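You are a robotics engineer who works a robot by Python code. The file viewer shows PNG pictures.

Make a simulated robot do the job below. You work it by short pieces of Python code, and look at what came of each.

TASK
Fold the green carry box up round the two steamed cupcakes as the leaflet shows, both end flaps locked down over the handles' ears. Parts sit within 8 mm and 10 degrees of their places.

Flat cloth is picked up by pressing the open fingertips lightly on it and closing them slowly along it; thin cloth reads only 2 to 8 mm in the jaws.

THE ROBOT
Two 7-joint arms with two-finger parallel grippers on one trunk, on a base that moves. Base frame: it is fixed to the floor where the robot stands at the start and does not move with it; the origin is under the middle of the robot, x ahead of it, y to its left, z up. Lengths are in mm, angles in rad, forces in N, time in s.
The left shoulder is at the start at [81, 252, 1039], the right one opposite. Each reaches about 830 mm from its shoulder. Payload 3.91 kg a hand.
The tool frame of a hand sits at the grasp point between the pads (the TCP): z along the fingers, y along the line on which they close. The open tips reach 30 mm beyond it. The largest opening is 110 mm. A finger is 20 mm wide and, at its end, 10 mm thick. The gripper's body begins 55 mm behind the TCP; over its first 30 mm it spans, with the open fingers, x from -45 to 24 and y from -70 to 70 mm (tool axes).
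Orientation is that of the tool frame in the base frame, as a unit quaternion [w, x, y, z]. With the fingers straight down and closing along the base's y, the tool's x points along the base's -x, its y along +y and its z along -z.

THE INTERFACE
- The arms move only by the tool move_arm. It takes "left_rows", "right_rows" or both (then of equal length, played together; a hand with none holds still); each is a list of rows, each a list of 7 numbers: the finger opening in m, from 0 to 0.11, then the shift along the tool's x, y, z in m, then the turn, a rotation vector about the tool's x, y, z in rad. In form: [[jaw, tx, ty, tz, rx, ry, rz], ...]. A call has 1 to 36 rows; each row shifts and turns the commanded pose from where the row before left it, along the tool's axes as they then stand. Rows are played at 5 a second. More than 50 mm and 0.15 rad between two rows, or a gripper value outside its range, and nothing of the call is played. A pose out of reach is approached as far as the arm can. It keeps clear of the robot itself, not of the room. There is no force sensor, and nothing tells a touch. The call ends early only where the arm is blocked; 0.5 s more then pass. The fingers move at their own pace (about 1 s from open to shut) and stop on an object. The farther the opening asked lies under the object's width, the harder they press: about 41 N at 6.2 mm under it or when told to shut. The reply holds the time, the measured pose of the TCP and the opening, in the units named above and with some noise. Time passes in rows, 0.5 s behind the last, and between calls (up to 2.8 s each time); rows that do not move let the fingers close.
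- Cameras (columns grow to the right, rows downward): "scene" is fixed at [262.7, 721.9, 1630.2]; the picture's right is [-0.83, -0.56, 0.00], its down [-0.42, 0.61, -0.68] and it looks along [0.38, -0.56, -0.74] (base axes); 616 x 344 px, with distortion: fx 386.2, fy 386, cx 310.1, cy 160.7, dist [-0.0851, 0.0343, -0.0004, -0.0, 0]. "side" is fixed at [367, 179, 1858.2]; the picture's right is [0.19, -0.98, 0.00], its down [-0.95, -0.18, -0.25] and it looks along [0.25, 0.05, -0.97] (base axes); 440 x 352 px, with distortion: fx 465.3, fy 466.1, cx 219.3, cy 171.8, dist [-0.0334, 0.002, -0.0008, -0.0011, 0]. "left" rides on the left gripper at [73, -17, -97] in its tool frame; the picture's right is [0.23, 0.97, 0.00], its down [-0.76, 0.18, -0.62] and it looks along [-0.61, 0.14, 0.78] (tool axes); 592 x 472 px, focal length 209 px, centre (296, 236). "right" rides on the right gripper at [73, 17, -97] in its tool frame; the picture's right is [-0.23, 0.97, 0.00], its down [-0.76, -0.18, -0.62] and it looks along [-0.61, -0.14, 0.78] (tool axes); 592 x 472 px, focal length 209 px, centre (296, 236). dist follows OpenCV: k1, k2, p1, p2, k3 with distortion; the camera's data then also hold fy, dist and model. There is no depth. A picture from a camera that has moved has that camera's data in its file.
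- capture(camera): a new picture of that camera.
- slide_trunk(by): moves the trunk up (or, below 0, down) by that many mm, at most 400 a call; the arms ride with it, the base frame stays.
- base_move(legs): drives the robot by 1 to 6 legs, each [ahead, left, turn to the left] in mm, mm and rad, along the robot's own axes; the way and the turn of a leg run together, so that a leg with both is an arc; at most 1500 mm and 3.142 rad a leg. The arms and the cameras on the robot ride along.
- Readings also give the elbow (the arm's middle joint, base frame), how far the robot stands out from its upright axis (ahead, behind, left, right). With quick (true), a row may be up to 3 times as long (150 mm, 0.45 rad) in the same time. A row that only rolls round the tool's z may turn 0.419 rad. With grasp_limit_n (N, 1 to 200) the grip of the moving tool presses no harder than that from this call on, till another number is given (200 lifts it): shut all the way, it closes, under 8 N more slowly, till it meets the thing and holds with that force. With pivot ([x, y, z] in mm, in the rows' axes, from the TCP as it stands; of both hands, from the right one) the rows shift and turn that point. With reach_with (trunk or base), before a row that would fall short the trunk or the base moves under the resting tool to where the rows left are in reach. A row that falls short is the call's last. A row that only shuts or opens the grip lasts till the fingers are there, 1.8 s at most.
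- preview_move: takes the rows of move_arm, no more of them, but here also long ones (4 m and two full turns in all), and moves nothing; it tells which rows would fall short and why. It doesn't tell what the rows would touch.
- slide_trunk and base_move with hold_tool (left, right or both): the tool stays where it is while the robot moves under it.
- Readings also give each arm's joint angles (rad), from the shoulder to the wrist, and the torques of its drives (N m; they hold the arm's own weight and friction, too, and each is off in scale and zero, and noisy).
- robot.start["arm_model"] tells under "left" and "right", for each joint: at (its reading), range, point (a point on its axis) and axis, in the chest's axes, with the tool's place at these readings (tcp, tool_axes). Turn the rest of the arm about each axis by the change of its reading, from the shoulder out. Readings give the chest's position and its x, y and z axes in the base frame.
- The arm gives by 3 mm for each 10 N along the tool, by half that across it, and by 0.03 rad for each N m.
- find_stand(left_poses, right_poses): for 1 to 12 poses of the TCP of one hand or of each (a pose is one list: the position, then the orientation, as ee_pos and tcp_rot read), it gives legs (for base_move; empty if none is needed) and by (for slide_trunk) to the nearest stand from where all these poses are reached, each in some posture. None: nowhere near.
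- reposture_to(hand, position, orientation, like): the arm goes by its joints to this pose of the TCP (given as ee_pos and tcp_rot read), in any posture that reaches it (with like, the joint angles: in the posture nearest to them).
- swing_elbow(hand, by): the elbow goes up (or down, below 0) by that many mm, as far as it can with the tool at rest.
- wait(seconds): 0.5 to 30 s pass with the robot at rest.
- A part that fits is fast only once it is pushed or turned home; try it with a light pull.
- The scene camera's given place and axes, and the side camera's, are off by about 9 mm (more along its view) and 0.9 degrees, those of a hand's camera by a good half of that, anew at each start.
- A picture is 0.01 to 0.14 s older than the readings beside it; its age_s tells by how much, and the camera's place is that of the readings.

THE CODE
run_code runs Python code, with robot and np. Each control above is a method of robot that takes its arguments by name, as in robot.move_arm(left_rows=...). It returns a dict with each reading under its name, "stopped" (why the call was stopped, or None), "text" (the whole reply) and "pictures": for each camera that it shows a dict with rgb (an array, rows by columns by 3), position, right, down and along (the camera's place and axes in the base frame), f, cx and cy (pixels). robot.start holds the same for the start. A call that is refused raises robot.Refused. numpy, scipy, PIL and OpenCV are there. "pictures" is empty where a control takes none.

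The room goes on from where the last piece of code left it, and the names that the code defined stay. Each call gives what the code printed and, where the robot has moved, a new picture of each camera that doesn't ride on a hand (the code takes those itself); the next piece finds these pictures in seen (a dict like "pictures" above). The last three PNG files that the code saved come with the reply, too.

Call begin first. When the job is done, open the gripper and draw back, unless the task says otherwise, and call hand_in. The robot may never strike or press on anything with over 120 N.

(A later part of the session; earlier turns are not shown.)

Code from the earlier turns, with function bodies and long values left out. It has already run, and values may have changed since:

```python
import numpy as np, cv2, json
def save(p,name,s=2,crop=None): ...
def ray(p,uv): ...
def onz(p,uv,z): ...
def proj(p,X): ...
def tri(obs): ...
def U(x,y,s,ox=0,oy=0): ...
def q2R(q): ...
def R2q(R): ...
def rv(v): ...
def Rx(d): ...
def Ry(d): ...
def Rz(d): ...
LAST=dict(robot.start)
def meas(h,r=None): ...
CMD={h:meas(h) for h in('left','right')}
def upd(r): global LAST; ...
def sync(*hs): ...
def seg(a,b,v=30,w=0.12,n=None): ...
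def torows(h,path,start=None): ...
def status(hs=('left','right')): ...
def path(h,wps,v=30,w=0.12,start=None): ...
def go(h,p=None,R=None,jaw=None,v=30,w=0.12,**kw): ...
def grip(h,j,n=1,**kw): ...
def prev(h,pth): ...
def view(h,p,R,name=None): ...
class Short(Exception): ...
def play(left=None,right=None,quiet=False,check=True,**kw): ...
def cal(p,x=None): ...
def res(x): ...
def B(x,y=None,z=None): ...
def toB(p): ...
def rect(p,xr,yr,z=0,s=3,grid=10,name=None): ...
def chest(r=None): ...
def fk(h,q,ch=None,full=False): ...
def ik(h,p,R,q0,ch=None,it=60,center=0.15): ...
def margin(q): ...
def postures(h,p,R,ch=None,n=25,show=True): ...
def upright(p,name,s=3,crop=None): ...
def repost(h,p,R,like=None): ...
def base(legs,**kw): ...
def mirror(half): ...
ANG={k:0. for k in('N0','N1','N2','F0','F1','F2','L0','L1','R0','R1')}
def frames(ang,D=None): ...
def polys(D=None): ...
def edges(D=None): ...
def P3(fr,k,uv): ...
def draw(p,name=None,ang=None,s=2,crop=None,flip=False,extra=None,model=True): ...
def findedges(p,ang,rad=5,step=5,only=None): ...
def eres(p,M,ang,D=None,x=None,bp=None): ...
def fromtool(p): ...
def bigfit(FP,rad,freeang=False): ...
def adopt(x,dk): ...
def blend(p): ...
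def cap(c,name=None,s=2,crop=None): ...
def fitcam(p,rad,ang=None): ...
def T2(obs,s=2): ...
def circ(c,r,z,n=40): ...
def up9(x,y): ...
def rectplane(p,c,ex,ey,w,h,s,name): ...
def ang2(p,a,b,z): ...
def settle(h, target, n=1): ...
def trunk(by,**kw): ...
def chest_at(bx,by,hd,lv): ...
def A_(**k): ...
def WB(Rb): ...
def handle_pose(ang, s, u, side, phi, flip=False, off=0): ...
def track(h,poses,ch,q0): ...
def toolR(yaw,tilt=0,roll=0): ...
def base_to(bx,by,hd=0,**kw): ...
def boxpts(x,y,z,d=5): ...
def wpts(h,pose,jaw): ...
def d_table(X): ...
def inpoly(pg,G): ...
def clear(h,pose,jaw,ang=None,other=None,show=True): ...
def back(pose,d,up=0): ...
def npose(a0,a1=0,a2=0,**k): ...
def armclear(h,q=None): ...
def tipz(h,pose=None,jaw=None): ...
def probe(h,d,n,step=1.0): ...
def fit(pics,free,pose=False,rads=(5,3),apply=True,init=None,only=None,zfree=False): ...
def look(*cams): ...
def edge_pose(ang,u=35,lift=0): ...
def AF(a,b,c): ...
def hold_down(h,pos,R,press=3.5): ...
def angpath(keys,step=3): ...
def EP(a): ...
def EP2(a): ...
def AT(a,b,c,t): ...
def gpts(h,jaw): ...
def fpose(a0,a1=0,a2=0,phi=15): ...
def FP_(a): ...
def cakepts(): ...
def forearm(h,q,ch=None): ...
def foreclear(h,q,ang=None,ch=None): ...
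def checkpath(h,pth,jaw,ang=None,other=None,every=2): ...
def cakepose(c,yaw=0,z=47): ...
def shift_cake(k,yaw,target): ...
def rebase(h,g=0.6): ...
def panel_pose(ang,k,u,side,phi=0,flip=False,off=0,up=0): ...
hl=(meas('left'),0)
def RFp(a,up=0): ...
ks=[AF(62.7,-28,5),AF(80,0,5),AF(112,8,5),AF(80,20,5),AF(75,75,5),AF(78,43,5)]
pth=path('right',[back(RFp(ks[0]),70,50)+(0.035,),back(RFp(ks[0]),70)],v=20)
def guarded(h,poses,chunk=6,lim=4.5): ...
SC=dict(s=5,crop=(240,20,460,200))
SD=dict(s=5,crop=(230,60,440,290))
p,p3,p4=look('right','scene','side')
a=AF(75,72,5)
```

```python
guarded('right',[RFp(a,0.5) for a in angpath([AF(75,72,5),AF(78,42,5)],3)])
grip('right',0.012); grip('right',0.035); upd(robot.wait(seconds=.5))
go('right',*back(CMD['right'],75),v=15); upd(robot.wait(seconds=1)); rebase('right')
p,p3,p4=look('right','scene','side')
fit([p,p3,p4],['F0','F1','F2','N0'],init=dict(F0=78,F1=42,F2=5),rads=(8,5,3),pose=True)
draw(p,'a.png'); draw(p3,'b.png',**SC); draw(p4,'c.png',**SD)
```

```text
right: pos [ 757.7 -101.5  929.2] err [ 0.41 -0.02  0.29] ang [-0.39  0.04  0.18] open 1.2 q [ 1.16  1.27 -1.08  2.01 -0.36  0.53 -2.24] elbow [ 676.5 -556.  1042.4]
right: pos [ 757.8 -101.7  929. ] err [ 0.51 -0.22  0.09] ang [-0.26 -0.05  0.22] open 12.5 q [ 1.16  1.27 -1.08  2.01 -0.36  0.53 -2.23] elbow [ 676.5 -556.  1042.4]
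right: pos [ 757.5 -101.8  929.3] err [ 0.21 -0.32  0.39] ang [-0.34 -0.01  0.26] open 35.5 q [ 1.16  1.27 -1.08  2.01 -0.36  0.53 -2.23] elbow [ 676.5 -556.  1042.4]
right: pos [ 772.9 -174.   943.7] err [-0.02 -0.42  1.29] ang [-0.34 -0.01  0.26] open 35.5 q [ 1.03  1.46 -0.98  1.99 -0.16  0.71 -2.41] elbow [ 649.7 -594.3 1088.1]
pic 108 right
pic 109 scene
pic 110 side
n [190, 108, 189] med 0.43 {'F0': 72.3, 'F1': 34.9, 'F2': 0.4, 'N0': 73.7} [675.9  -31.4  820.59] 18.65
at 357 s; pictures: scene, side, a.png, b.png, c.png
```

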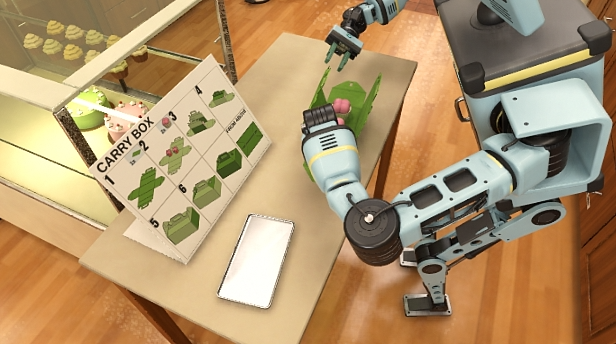

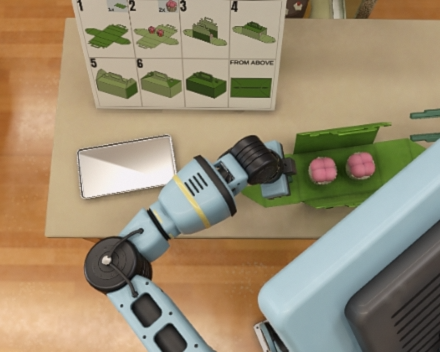

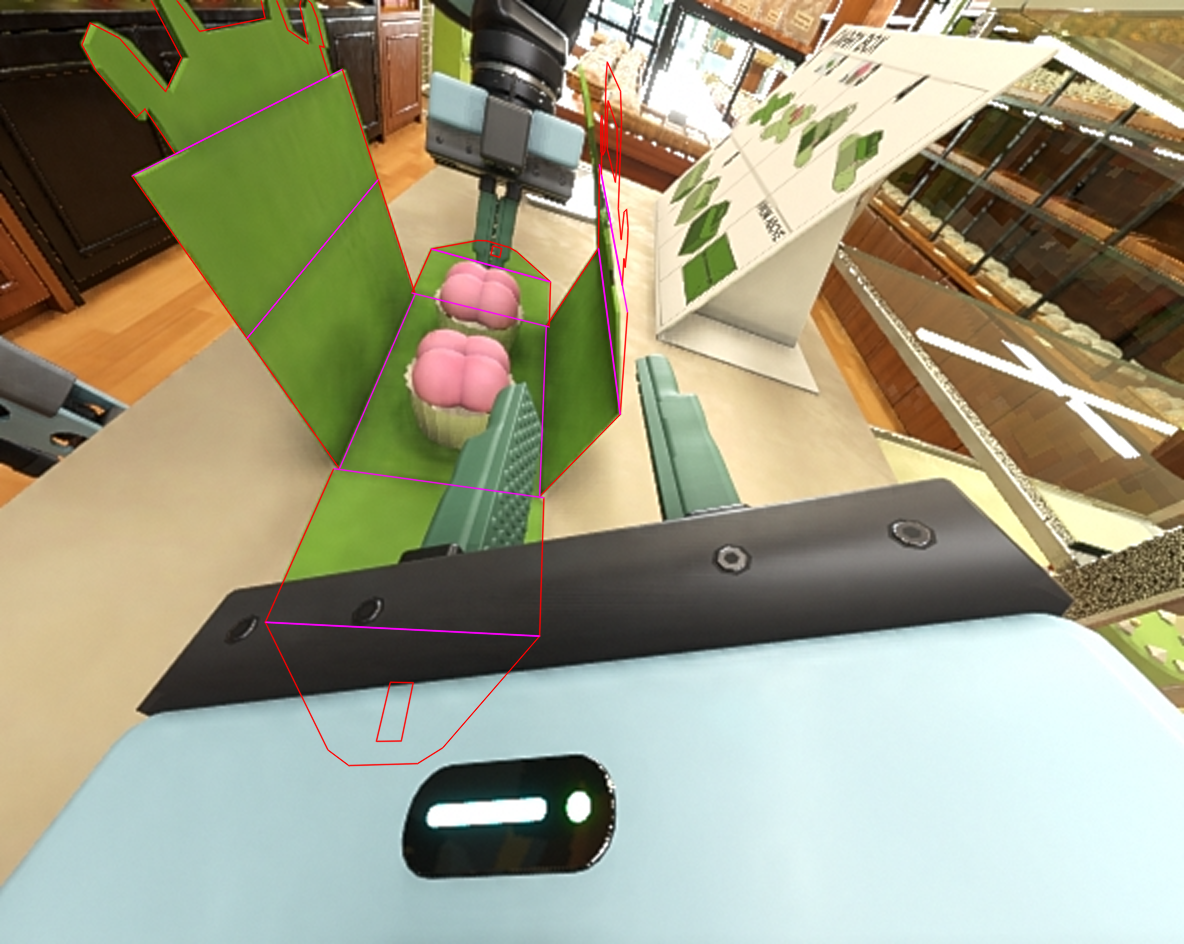

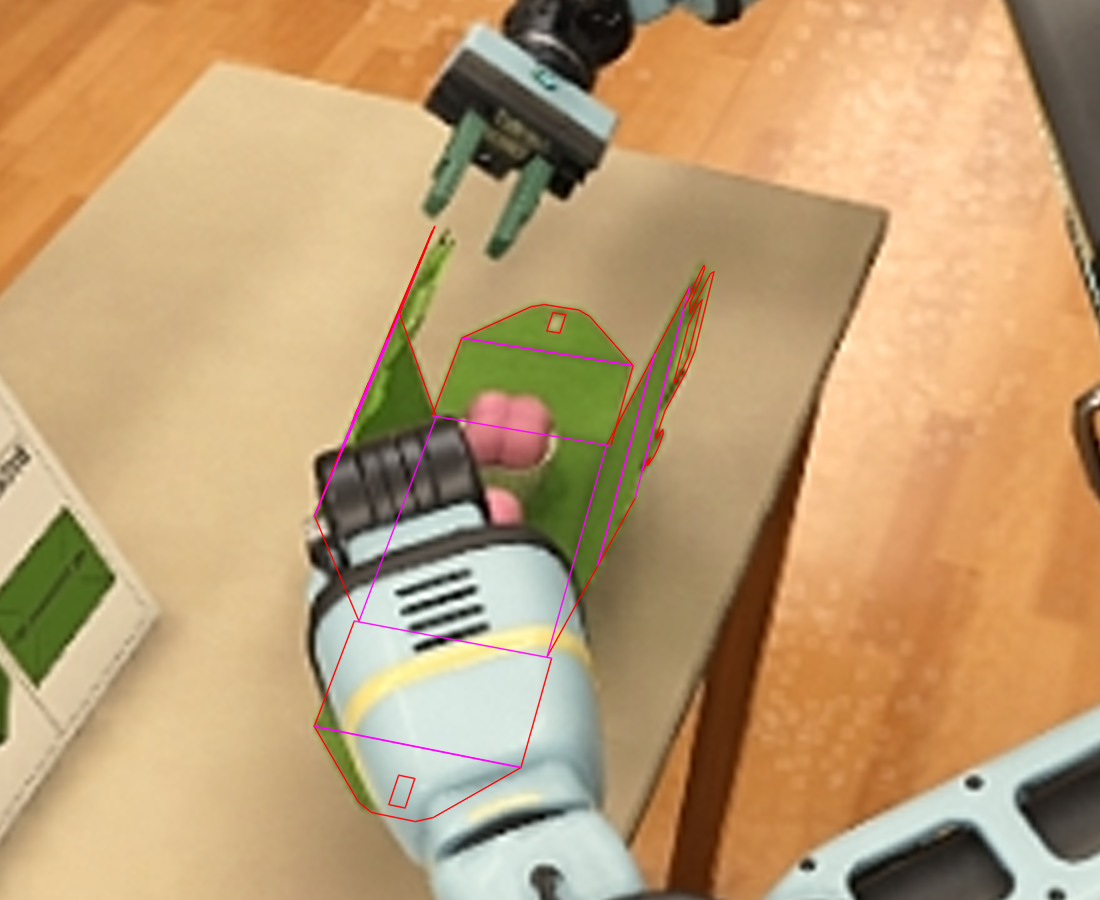

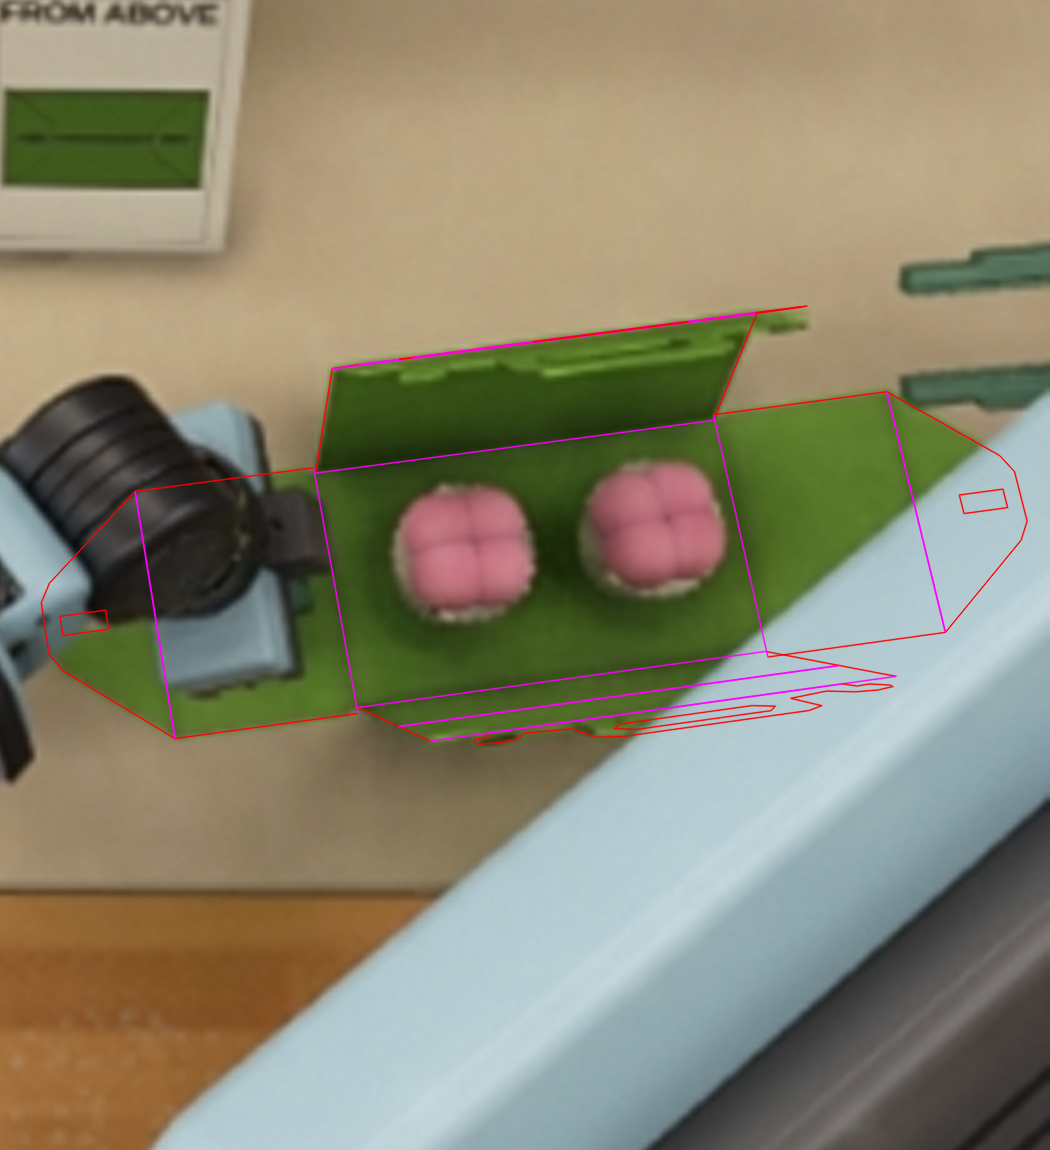

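```python
ANG.update(F0=72.3,F1=38,F2=5); draw(p,'c.png')
def HF(a,up=0): 
    P,R=handle_pose(a,'F',48,-40,15); return P+[0,0,up],R
ks=[AF(72.3,38,5),AF(68,70,-45),AF(64,100,-95),AF(60,126,-127),AF(73,90,-90)]
for a in ks: clear('right',HF(a),0.002,a,hl)
pth=path('right',[back(HF(ks[0]),105)+(0.04,)],v=20); checkpath('right',pth,0.04); play(right=pth); rebase('right')
p=cap('right'); draw(p,'a.png')
go('right',*HF(ks[0]),v=12)
p=cap('right'); draw(p,'b.png')
prev('right',[HF(a) for a in angpath(ks,8)])
```

```text
{'tabF': 153, 'tabB': 137, 'leaf': 215, 'cake': 88, 'B:F1': 22, 'F:F2': 1, 'B:F2': 21, 'hand': 136}
{'tabF': 143, 'tabB': 131, 'leaf': 211, 'cake': 87, 'B:F1': 22, 'F:F2': 1, 'B:F2': 21, 'hand': 132}
{'tabF': 114, 'tabB': 99, 'leaf': 195, 'cake': 71, 'B:F1': 20, 'F:F2': 1, 'B:F2': 21, 'hand': 128}
{'tabF': 86, 'tabB': 65, 'leaf': 179, 'cake': 54, 'B:F0': 8, 'F:F1': 18, 'B:F1': 8, 'F:F2': 1, 'B:F2': 21, 'hand': 126}
{'tabF': 121, 'tabB': 107, 'leaf': 208, 'cake': 72, 'B:F1': 21, 'F:F2': 1, 'B:F2': 21, 'hand': 127}
right min {'tabF': 113, 'tabB': 101, 'leaf': 288, 'cake': 91}
right: pos [ 750.2 -156.1 1016.5] err [ 1.51 -0.01 -0.35] ang [-0.34 -0.23  0.05] open 40.3 q [ 1.16  1.54 -0.9   2.17 -0.34  0.61 -1.97] elbow [ 640.  -601.3 1114.4]
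pic 111 right
right: pos [728.1 -56.  991.6] err [ 0.84  0.28 -0.68] ang [-0.16 -0.15  0.02] open 40.3 q [ 1.4   1.23 -1.15  2.18 -0.84  0.39 -1.51] elbow [ 697.2 -537.3 1055.6]
pic 112 right
every row is in reach
at 361 s; pictures: scene, side, c.png, a.png, b.png
```

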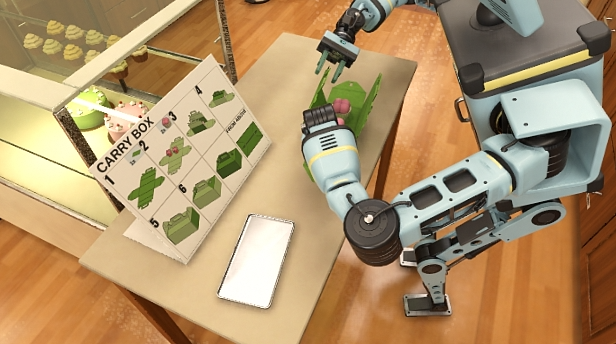

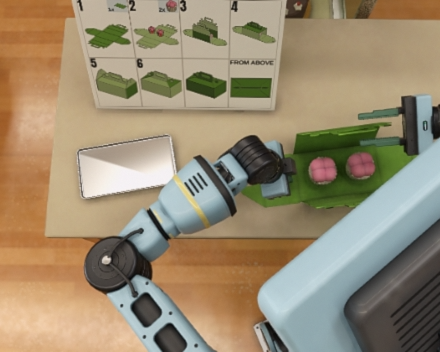

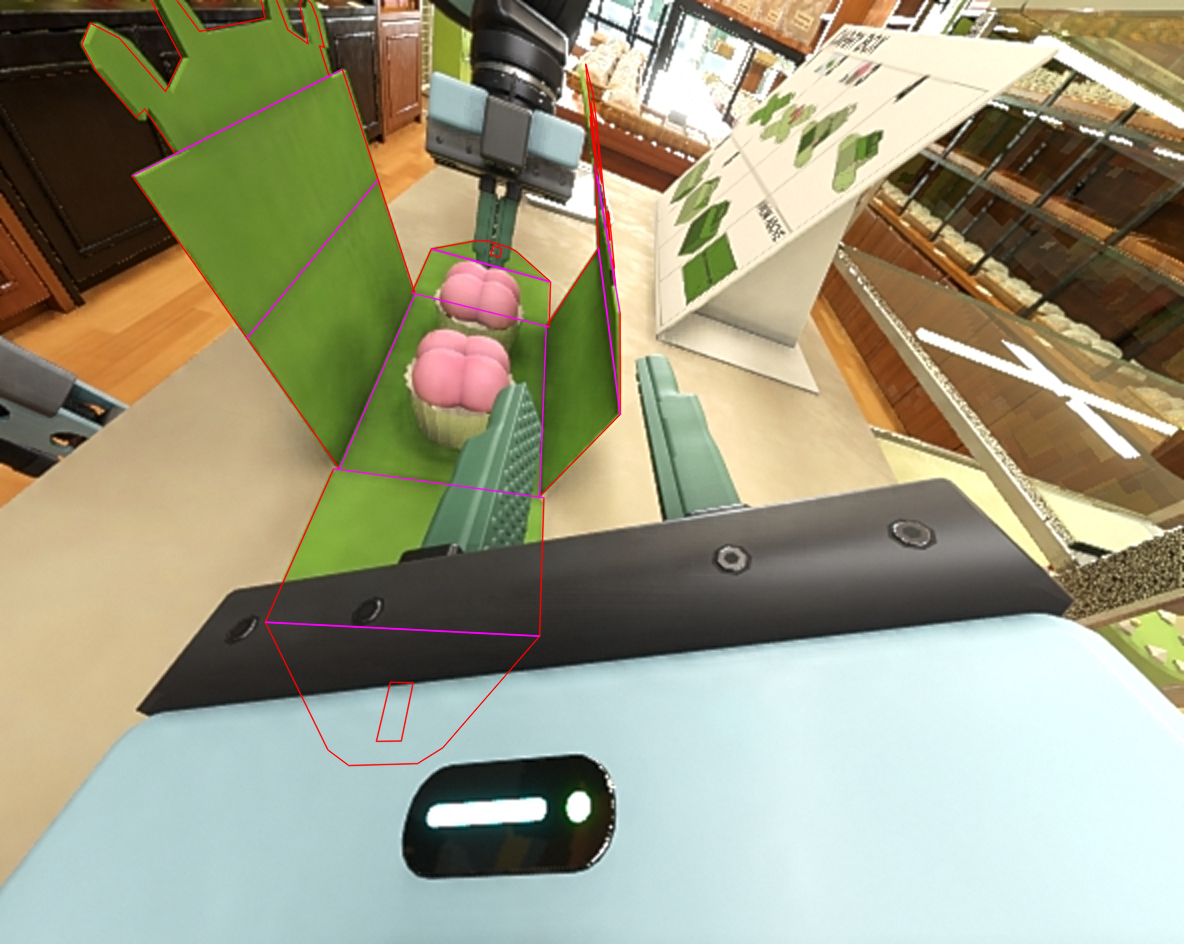

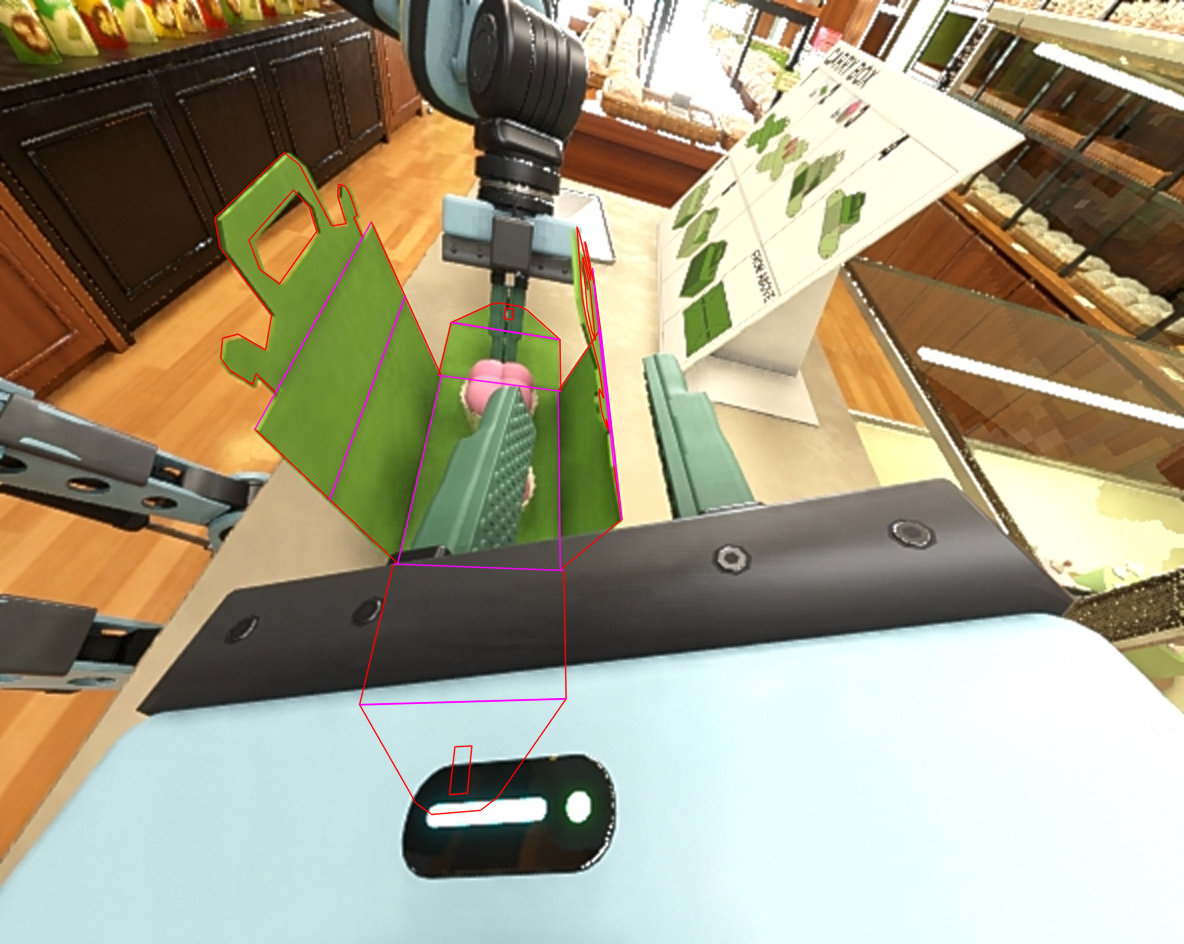

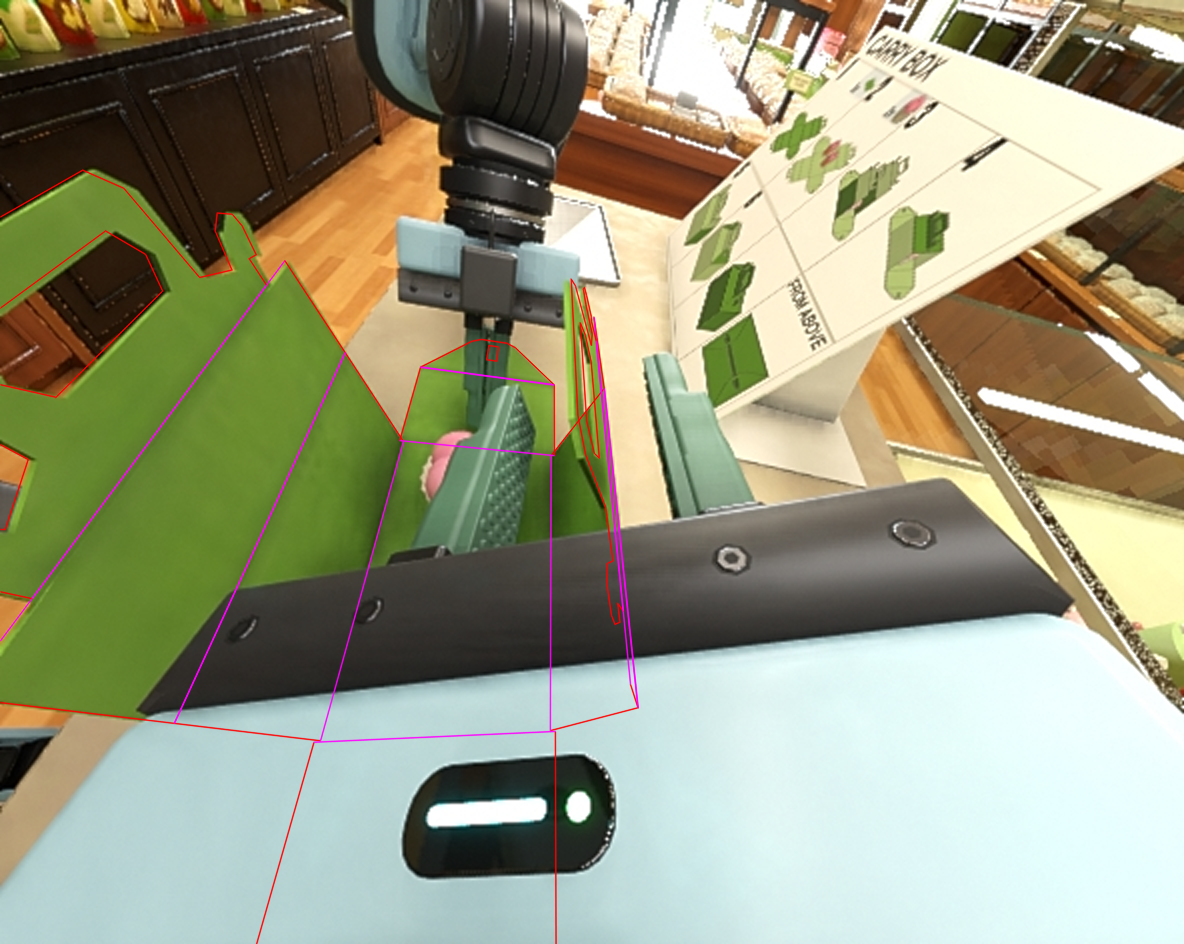

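```python
grip('right',0.012); grip('right',0.0,n=2,grasp_limit_n=20)
guarded('right',[HF(a) for a in angpath(ks[:2],3)])
p,p3,p4=look('right','scene','side'); a=ks[1]
draw(p,'a.png',a); draw(p3,'b.png',a,**SC)
```

```text
right: pos [728.4 -56.  992. ] err [ 1.14  0.28 -0.28] ang [-0.08 -0.26  0.19] open 13.5 q [ 1.4   1.23 -1.14  2.18 -0.84  0.39 -1.51] elbow [ 697.2 -537.3 1055.6]
right: pos [728.2 -56.1 991.8] err [ 0.94  0.18 -0.48] ang [-0.16 -0.15  0.02] open 1.7 q [ 1.4   1.23 -1.14  2.18 -0.84  0.39 -1.51] elbow [ 697.2 -537.3 1055.6]
right: pos [728.7 -55.3 979.1] err [-0.57  0.3  -1.  ] ang [-0.1  -0.48  0.26] open 1.7 q [ 1.44  1.19 -1.18  2.1  -0.73  0.52 -1.26] elbow [ 703.7 -527.1 1052. ]
pic 113 right
pic 114 scene
pic 115 side
at 368 s; pictures: scene, side, a.png, b.png
```

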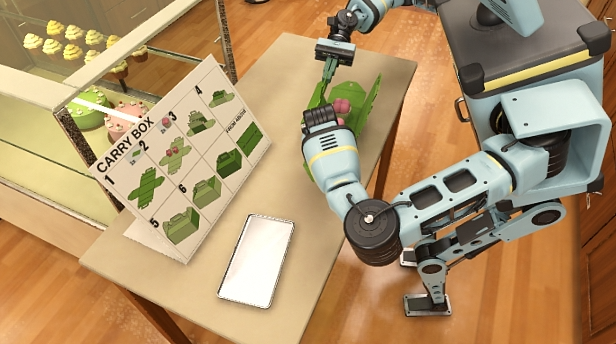

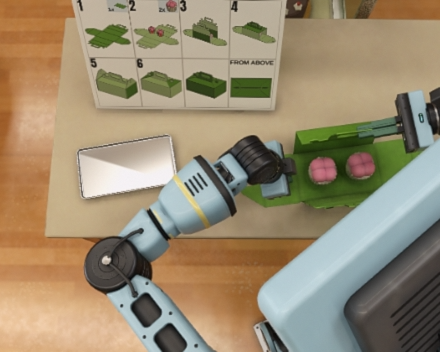

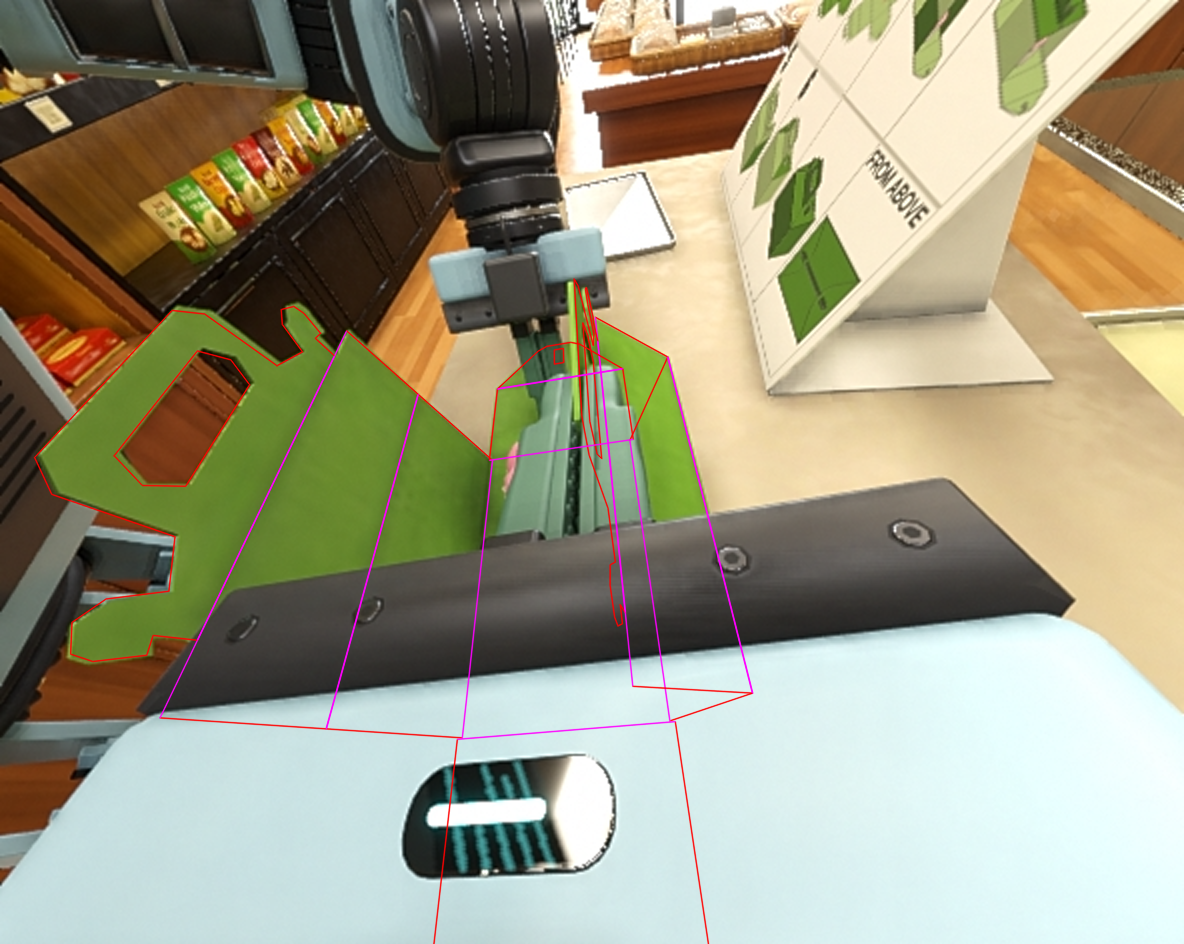

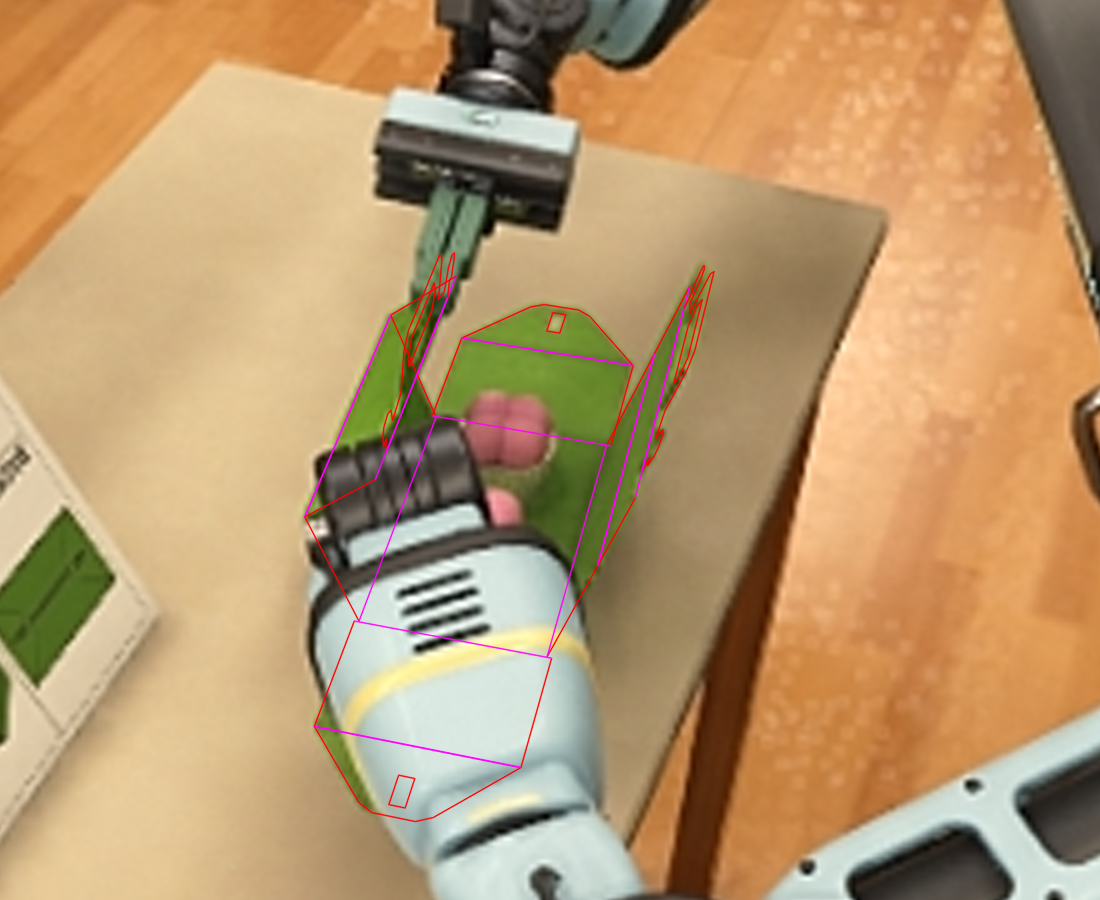

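```python
guarded('right',[HF(a) for a in angpath(ks[1:3],3)]); print(LAST['right_joint torques'])
for a in angpath([ks[2],AF(61,120,-120)],4):
    guarded('right',[HF(a)],lim=3.5); print({k:round(a[k]) for k in('F0','F1','F2')},LAST['right_joint torques'])
p,p3,p4=look('right','scene','side')
draw(p,'a.png',a); draw(p3,'b.png',a,**SC)
```

```text
right: pos [742.  -52.  953.8] err [ 0.42 -0.55  0.56] ang [ 0.07 -0.25  0.22] open 1.7 q [ 1.43  1.11 -1.24  1.93 -0.57  0.68 -1.07] elbow [ 710.8 -508.2 1041.6]
[11.2, 4.99, 6.26, 1.59, 0.22, 0.05, -0.15]
right: pos [741.8 -50.1 949.8] err [-0.58  1.08 -0.58] ang [-0.07  0.15  0.31] open 1.7 q [ 1.43  1.11 -1.24  1.92 -0.56  0.69 -1.06] elbow [ 715.3 -504.7 1038.4]
{'F0': 64, 'F1': 103, 'F2': -99} [11.15, 6.38, 6.15, 2.18, 0.21, -0.08, -0.13]
right: pos [742.4 -51.4 947.5] err [-0.86 -0.52  0.02] ang [ 0.   -0.06  0.2 ] open 1.7 q [ 1.43  1.1  -1.24  1.91 -0.56  0.69 -1.05] elbow [ 713.5 -505.2 1039.3]
{'F0': 63, 'F1': 106, 'F2': -102} [11.57, 5.22, 6.65, 1.82, 0.23, -0.05, -0.21]
right: pos [743.2 -50.6 944. ] err [-1.03 -0.05 -0.55] ang [ 0.01 -0.04  0.38] open 1.7 q [ 1.42  1.1  -1.24  1.9  -0.55  0.7  -1.05] elbow [ 716.1 -503.8 1037.8]
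{'F0': 63, 'F1': 109, 'F2': -106} [11.94, 5.71, 5.81, 1.47, 0.37, -0.03, -0.13]
right: pos [743.7 -49.7 940.6] err [-1.57  0.5  -0.97] ang [ 0.05 -0.12  0.28] open 1.7 q [ 1.42  1.09 -1.24  1.89 -0.54  0.71 -1.04] elbow [ 717.4 -501.5 1033.3]
{'F0': 62, 'F1': 111, 'F2': -109} [12.47, 5.3, 6.76, 2.17, 0.33, -0.03, -0.1]
right: pos [744.6 -50.2 937.6] err [-1.8  -0.38 -0.97] ang [ 0.01 -0.13  0.25] open 1.7 q [ 1.42  1.08 -1.24  1.87 -0.54  0.72 -1.04] elbow [ 716.1 -497.1 1035.2]
{'F0': 62, 'F1': 114, 'F2': -113} [11.83, 5.44, 5.81, 2.16, 0.19, -0.02, -0.04]
right: pos [746.6 -49.7 935.1] err [-1.01 -0.29 -0.43] ang [-0.01 -0.02  0.31] open 1.7 q [ 1.41  1.07 -1.24  1.85 -0.53  0.73 -1.03] elbow [ 713.1 -500.3 1034.6]
{'F0': 61, 'F1': 117, 'F2': -116} [12.08, 5.78, 6.19, 1.88, 0.2, -0.06, -0.2]
right: pos [748.8 -48.7 931. ] err [-0.1   0.27 -1.47] ang [ 0.02 -0.06  0.33] open 1.7 q [ 1.41  1.07 -1.25  1.84 -0.52  0.74 -1.03] elbow [ 715.3 -493.6 1030.9]
{'F0': 61, 'F1': 120, 'F2': -120} [11.86, 6.26, 6.03, 2.09, 0.26, 0.04, -0.19]
pic 116 right
pic 117 scene
pic 118 side
at 377 s; pictures: scene, side, a.png, b.png
```

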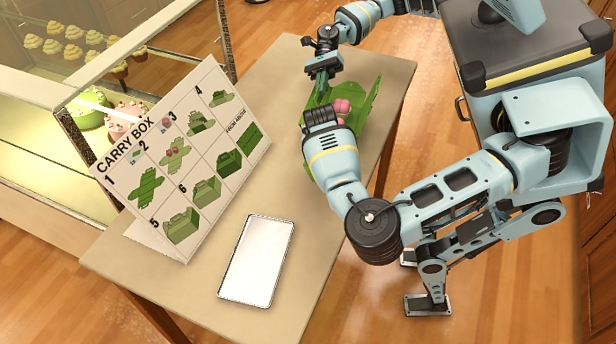

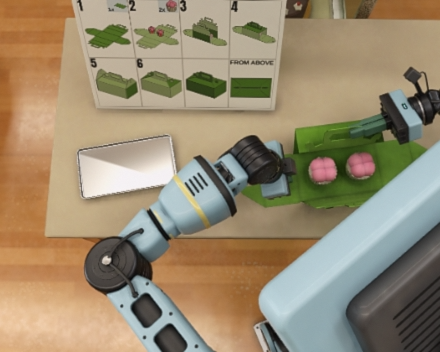

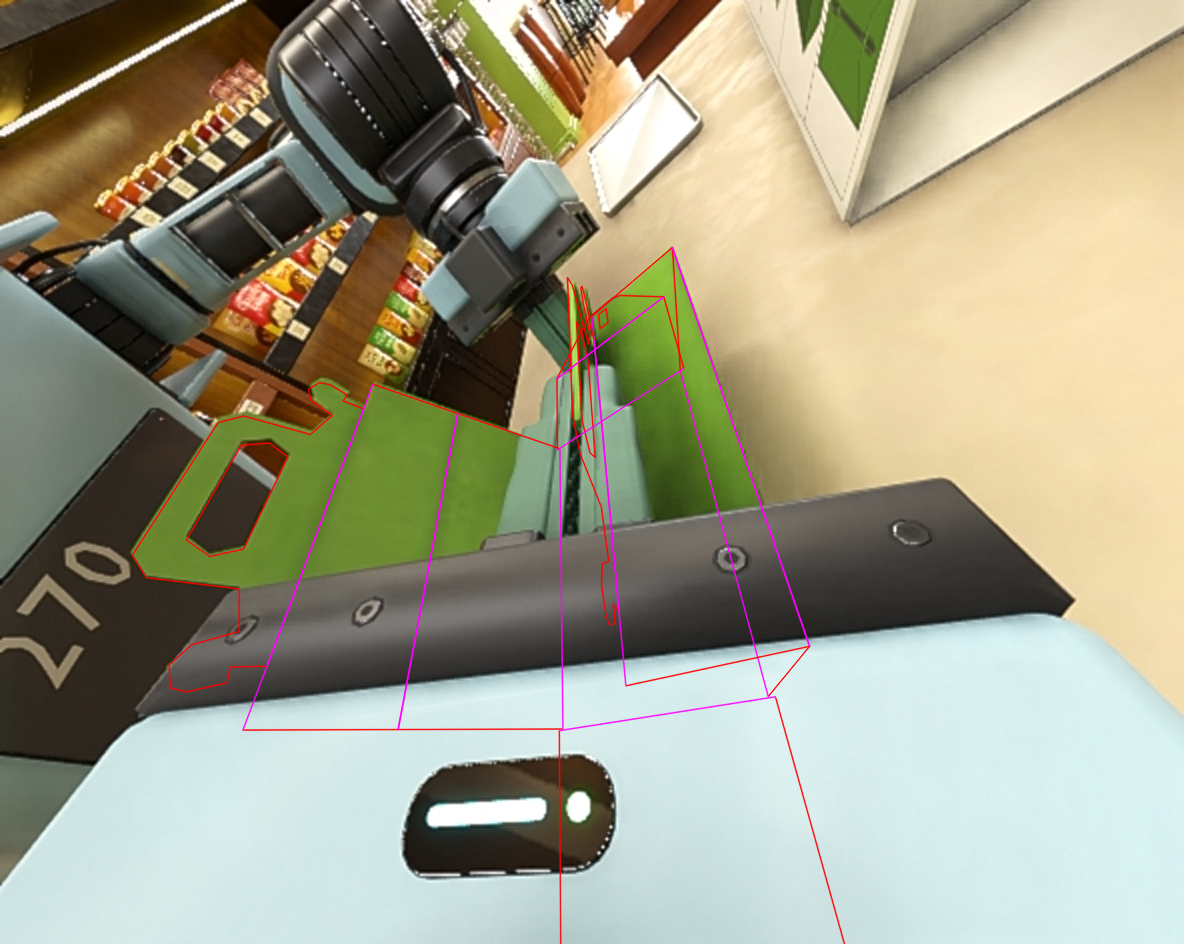

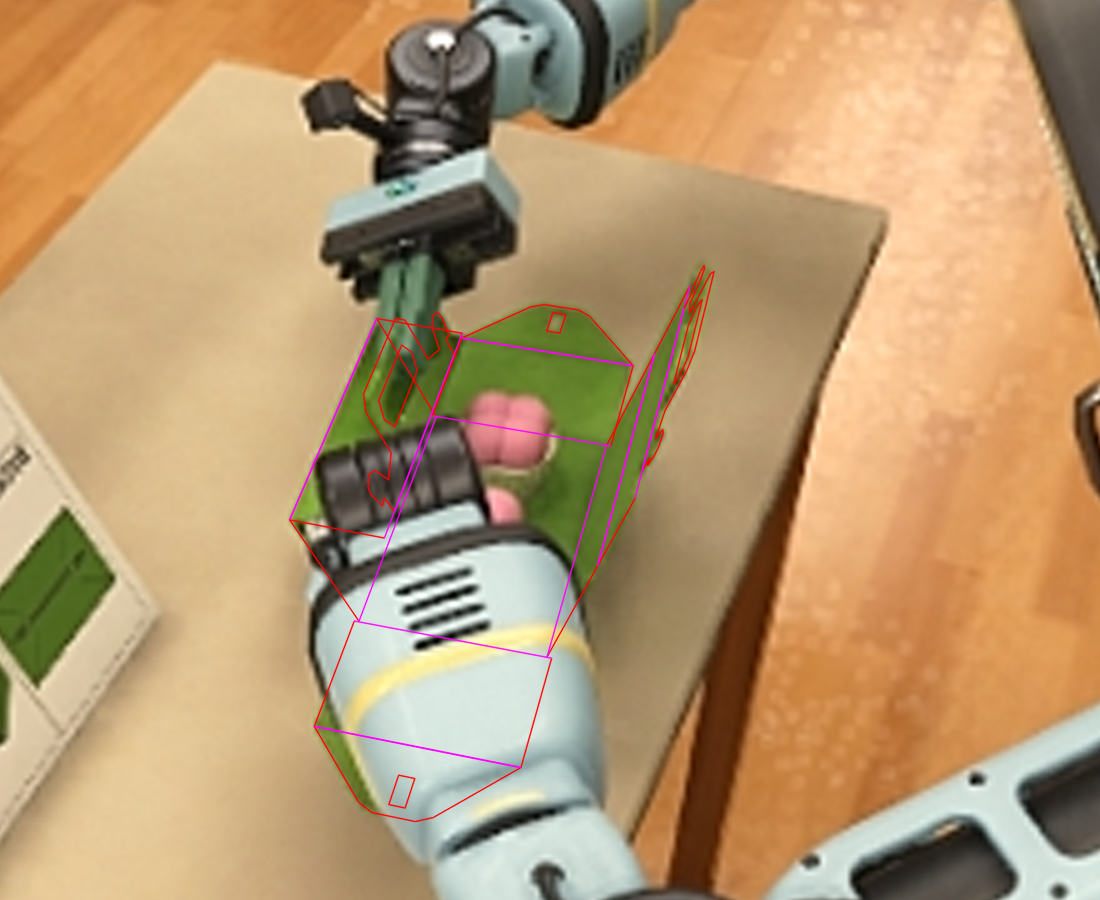

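```python
for a in angpath([AF(61,120,-120),AF(60,125,-123)],2):
    guarded('right',[HF(a)],lim=3.5); print(LAST['right_joint torques'])
upd(robot.wait(seconds=1))
guarded('right',[HF(a) for a in angpath([AF(60,125,-123),AF(73,89,-88)],3)])
grip('right',0.012); grip('right',0.04); upd(robot.wait(seconds=.5))
go('right',*back(CMD['right'],110),v=15); upd(robot.wait(seconds=1)); rebase('right')
p,p3,p4=look('right','scene','side')
fit([p,p3,p4],['F0','F1','F2','N0'],init=dict(F0=73,F1=89,F2=-88),rads=(6,4,3),pose=True)
draw(p,'a.png'); draw(p3,'b.png',**SC); draw(p4,'c.png',**SD)
```

```text
right: pos [747.9 -49.2 929.6] err [-1.2  -0.29 -1.51] ang [-0.09  0.26  0.33] open 1.7 q [ 1.4   1.06 -1.25  1.84 -0.52  0.74 -1.03] elbow [ 716.1 -495.8 1030.1]
[11.93, 5.8, 6.24, 2.0, 0.24, -0.05, -0.1]
right: pos [748.7 -48.8 928. ] err [-0.62  0.04 -1.75] ang [0.02 0.14 0.36] open 1.7 q [ 1.4   1.06 -1.24  1.83 -0.52  0.74 -1.04] elbow [ 716.1 -495.8 1030.1]
[12.0, 6.52, 6.12, 2.24, 0.23, 0.0, -0.15]
right: pos [747.1 -48.8 928.8] err [-2.46 -0.05  0.42] ang [0.01 0.04 0.24] open 1.7 q [ 1.4   1.07 -1.24  1.84 -0.53  0.74 -1.05] elbow [ 717.  -496.3 1028.6]
[11.76, 5.88, 6.61, 1.48, 0.25, 0.16, -0.24]
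right: pos [725.7 -55.6 959.3] err [-1.44  0.72 -1.74] ang [-0.04 -0.06  0.19] open 1.7 q [ 1.41  1.15 -1.21  2.02 -0.62  0.61 -1.1 ] elbow [ 709.  -516.3 1048.5]
right: pos [725.7 -55.3 959.7] err [-1.44  1.02 -1.34] ang [ 0.   -0.16 -0.09] open 11.7 q [ 1.41  1.15 -1.21  2.02 -0.62  0.61 -1.09] elbow [ 709.  -516.3 1048.5]
right: pos [724.6 -56.1 959.2] err [-2.54  0.22 -1.84] ang [ 0.   -0.16 -0.09] open 39.8 q [ 1.41  1.15 -1.21  2.02 -0.62  0.61 -1.09] elbow [ 709.  -516.3 1048.5]
right: pos [ 767.4 -155.5  986.7] err [-1.15 -1.02 -1.71] ang [-0.13 -0.03  0.03] open 39.8 q [ 1.31  1.4  -1.06  1.96 -0.39  0.88 -1.28] elbow [ 667.4 -576.7 1086. ]
pic 119 right
pic 120 scene
pic 121 side
n [137, 98, 139] med 0.57 {'F0': 78.6, 'F1': 79.7, 'F2': -111.0, 'N0': 73.7} [676.04 -30.95 820.59] 18.67
at 389 s; pictures: scene, side, a.png, b.png, c.png
```

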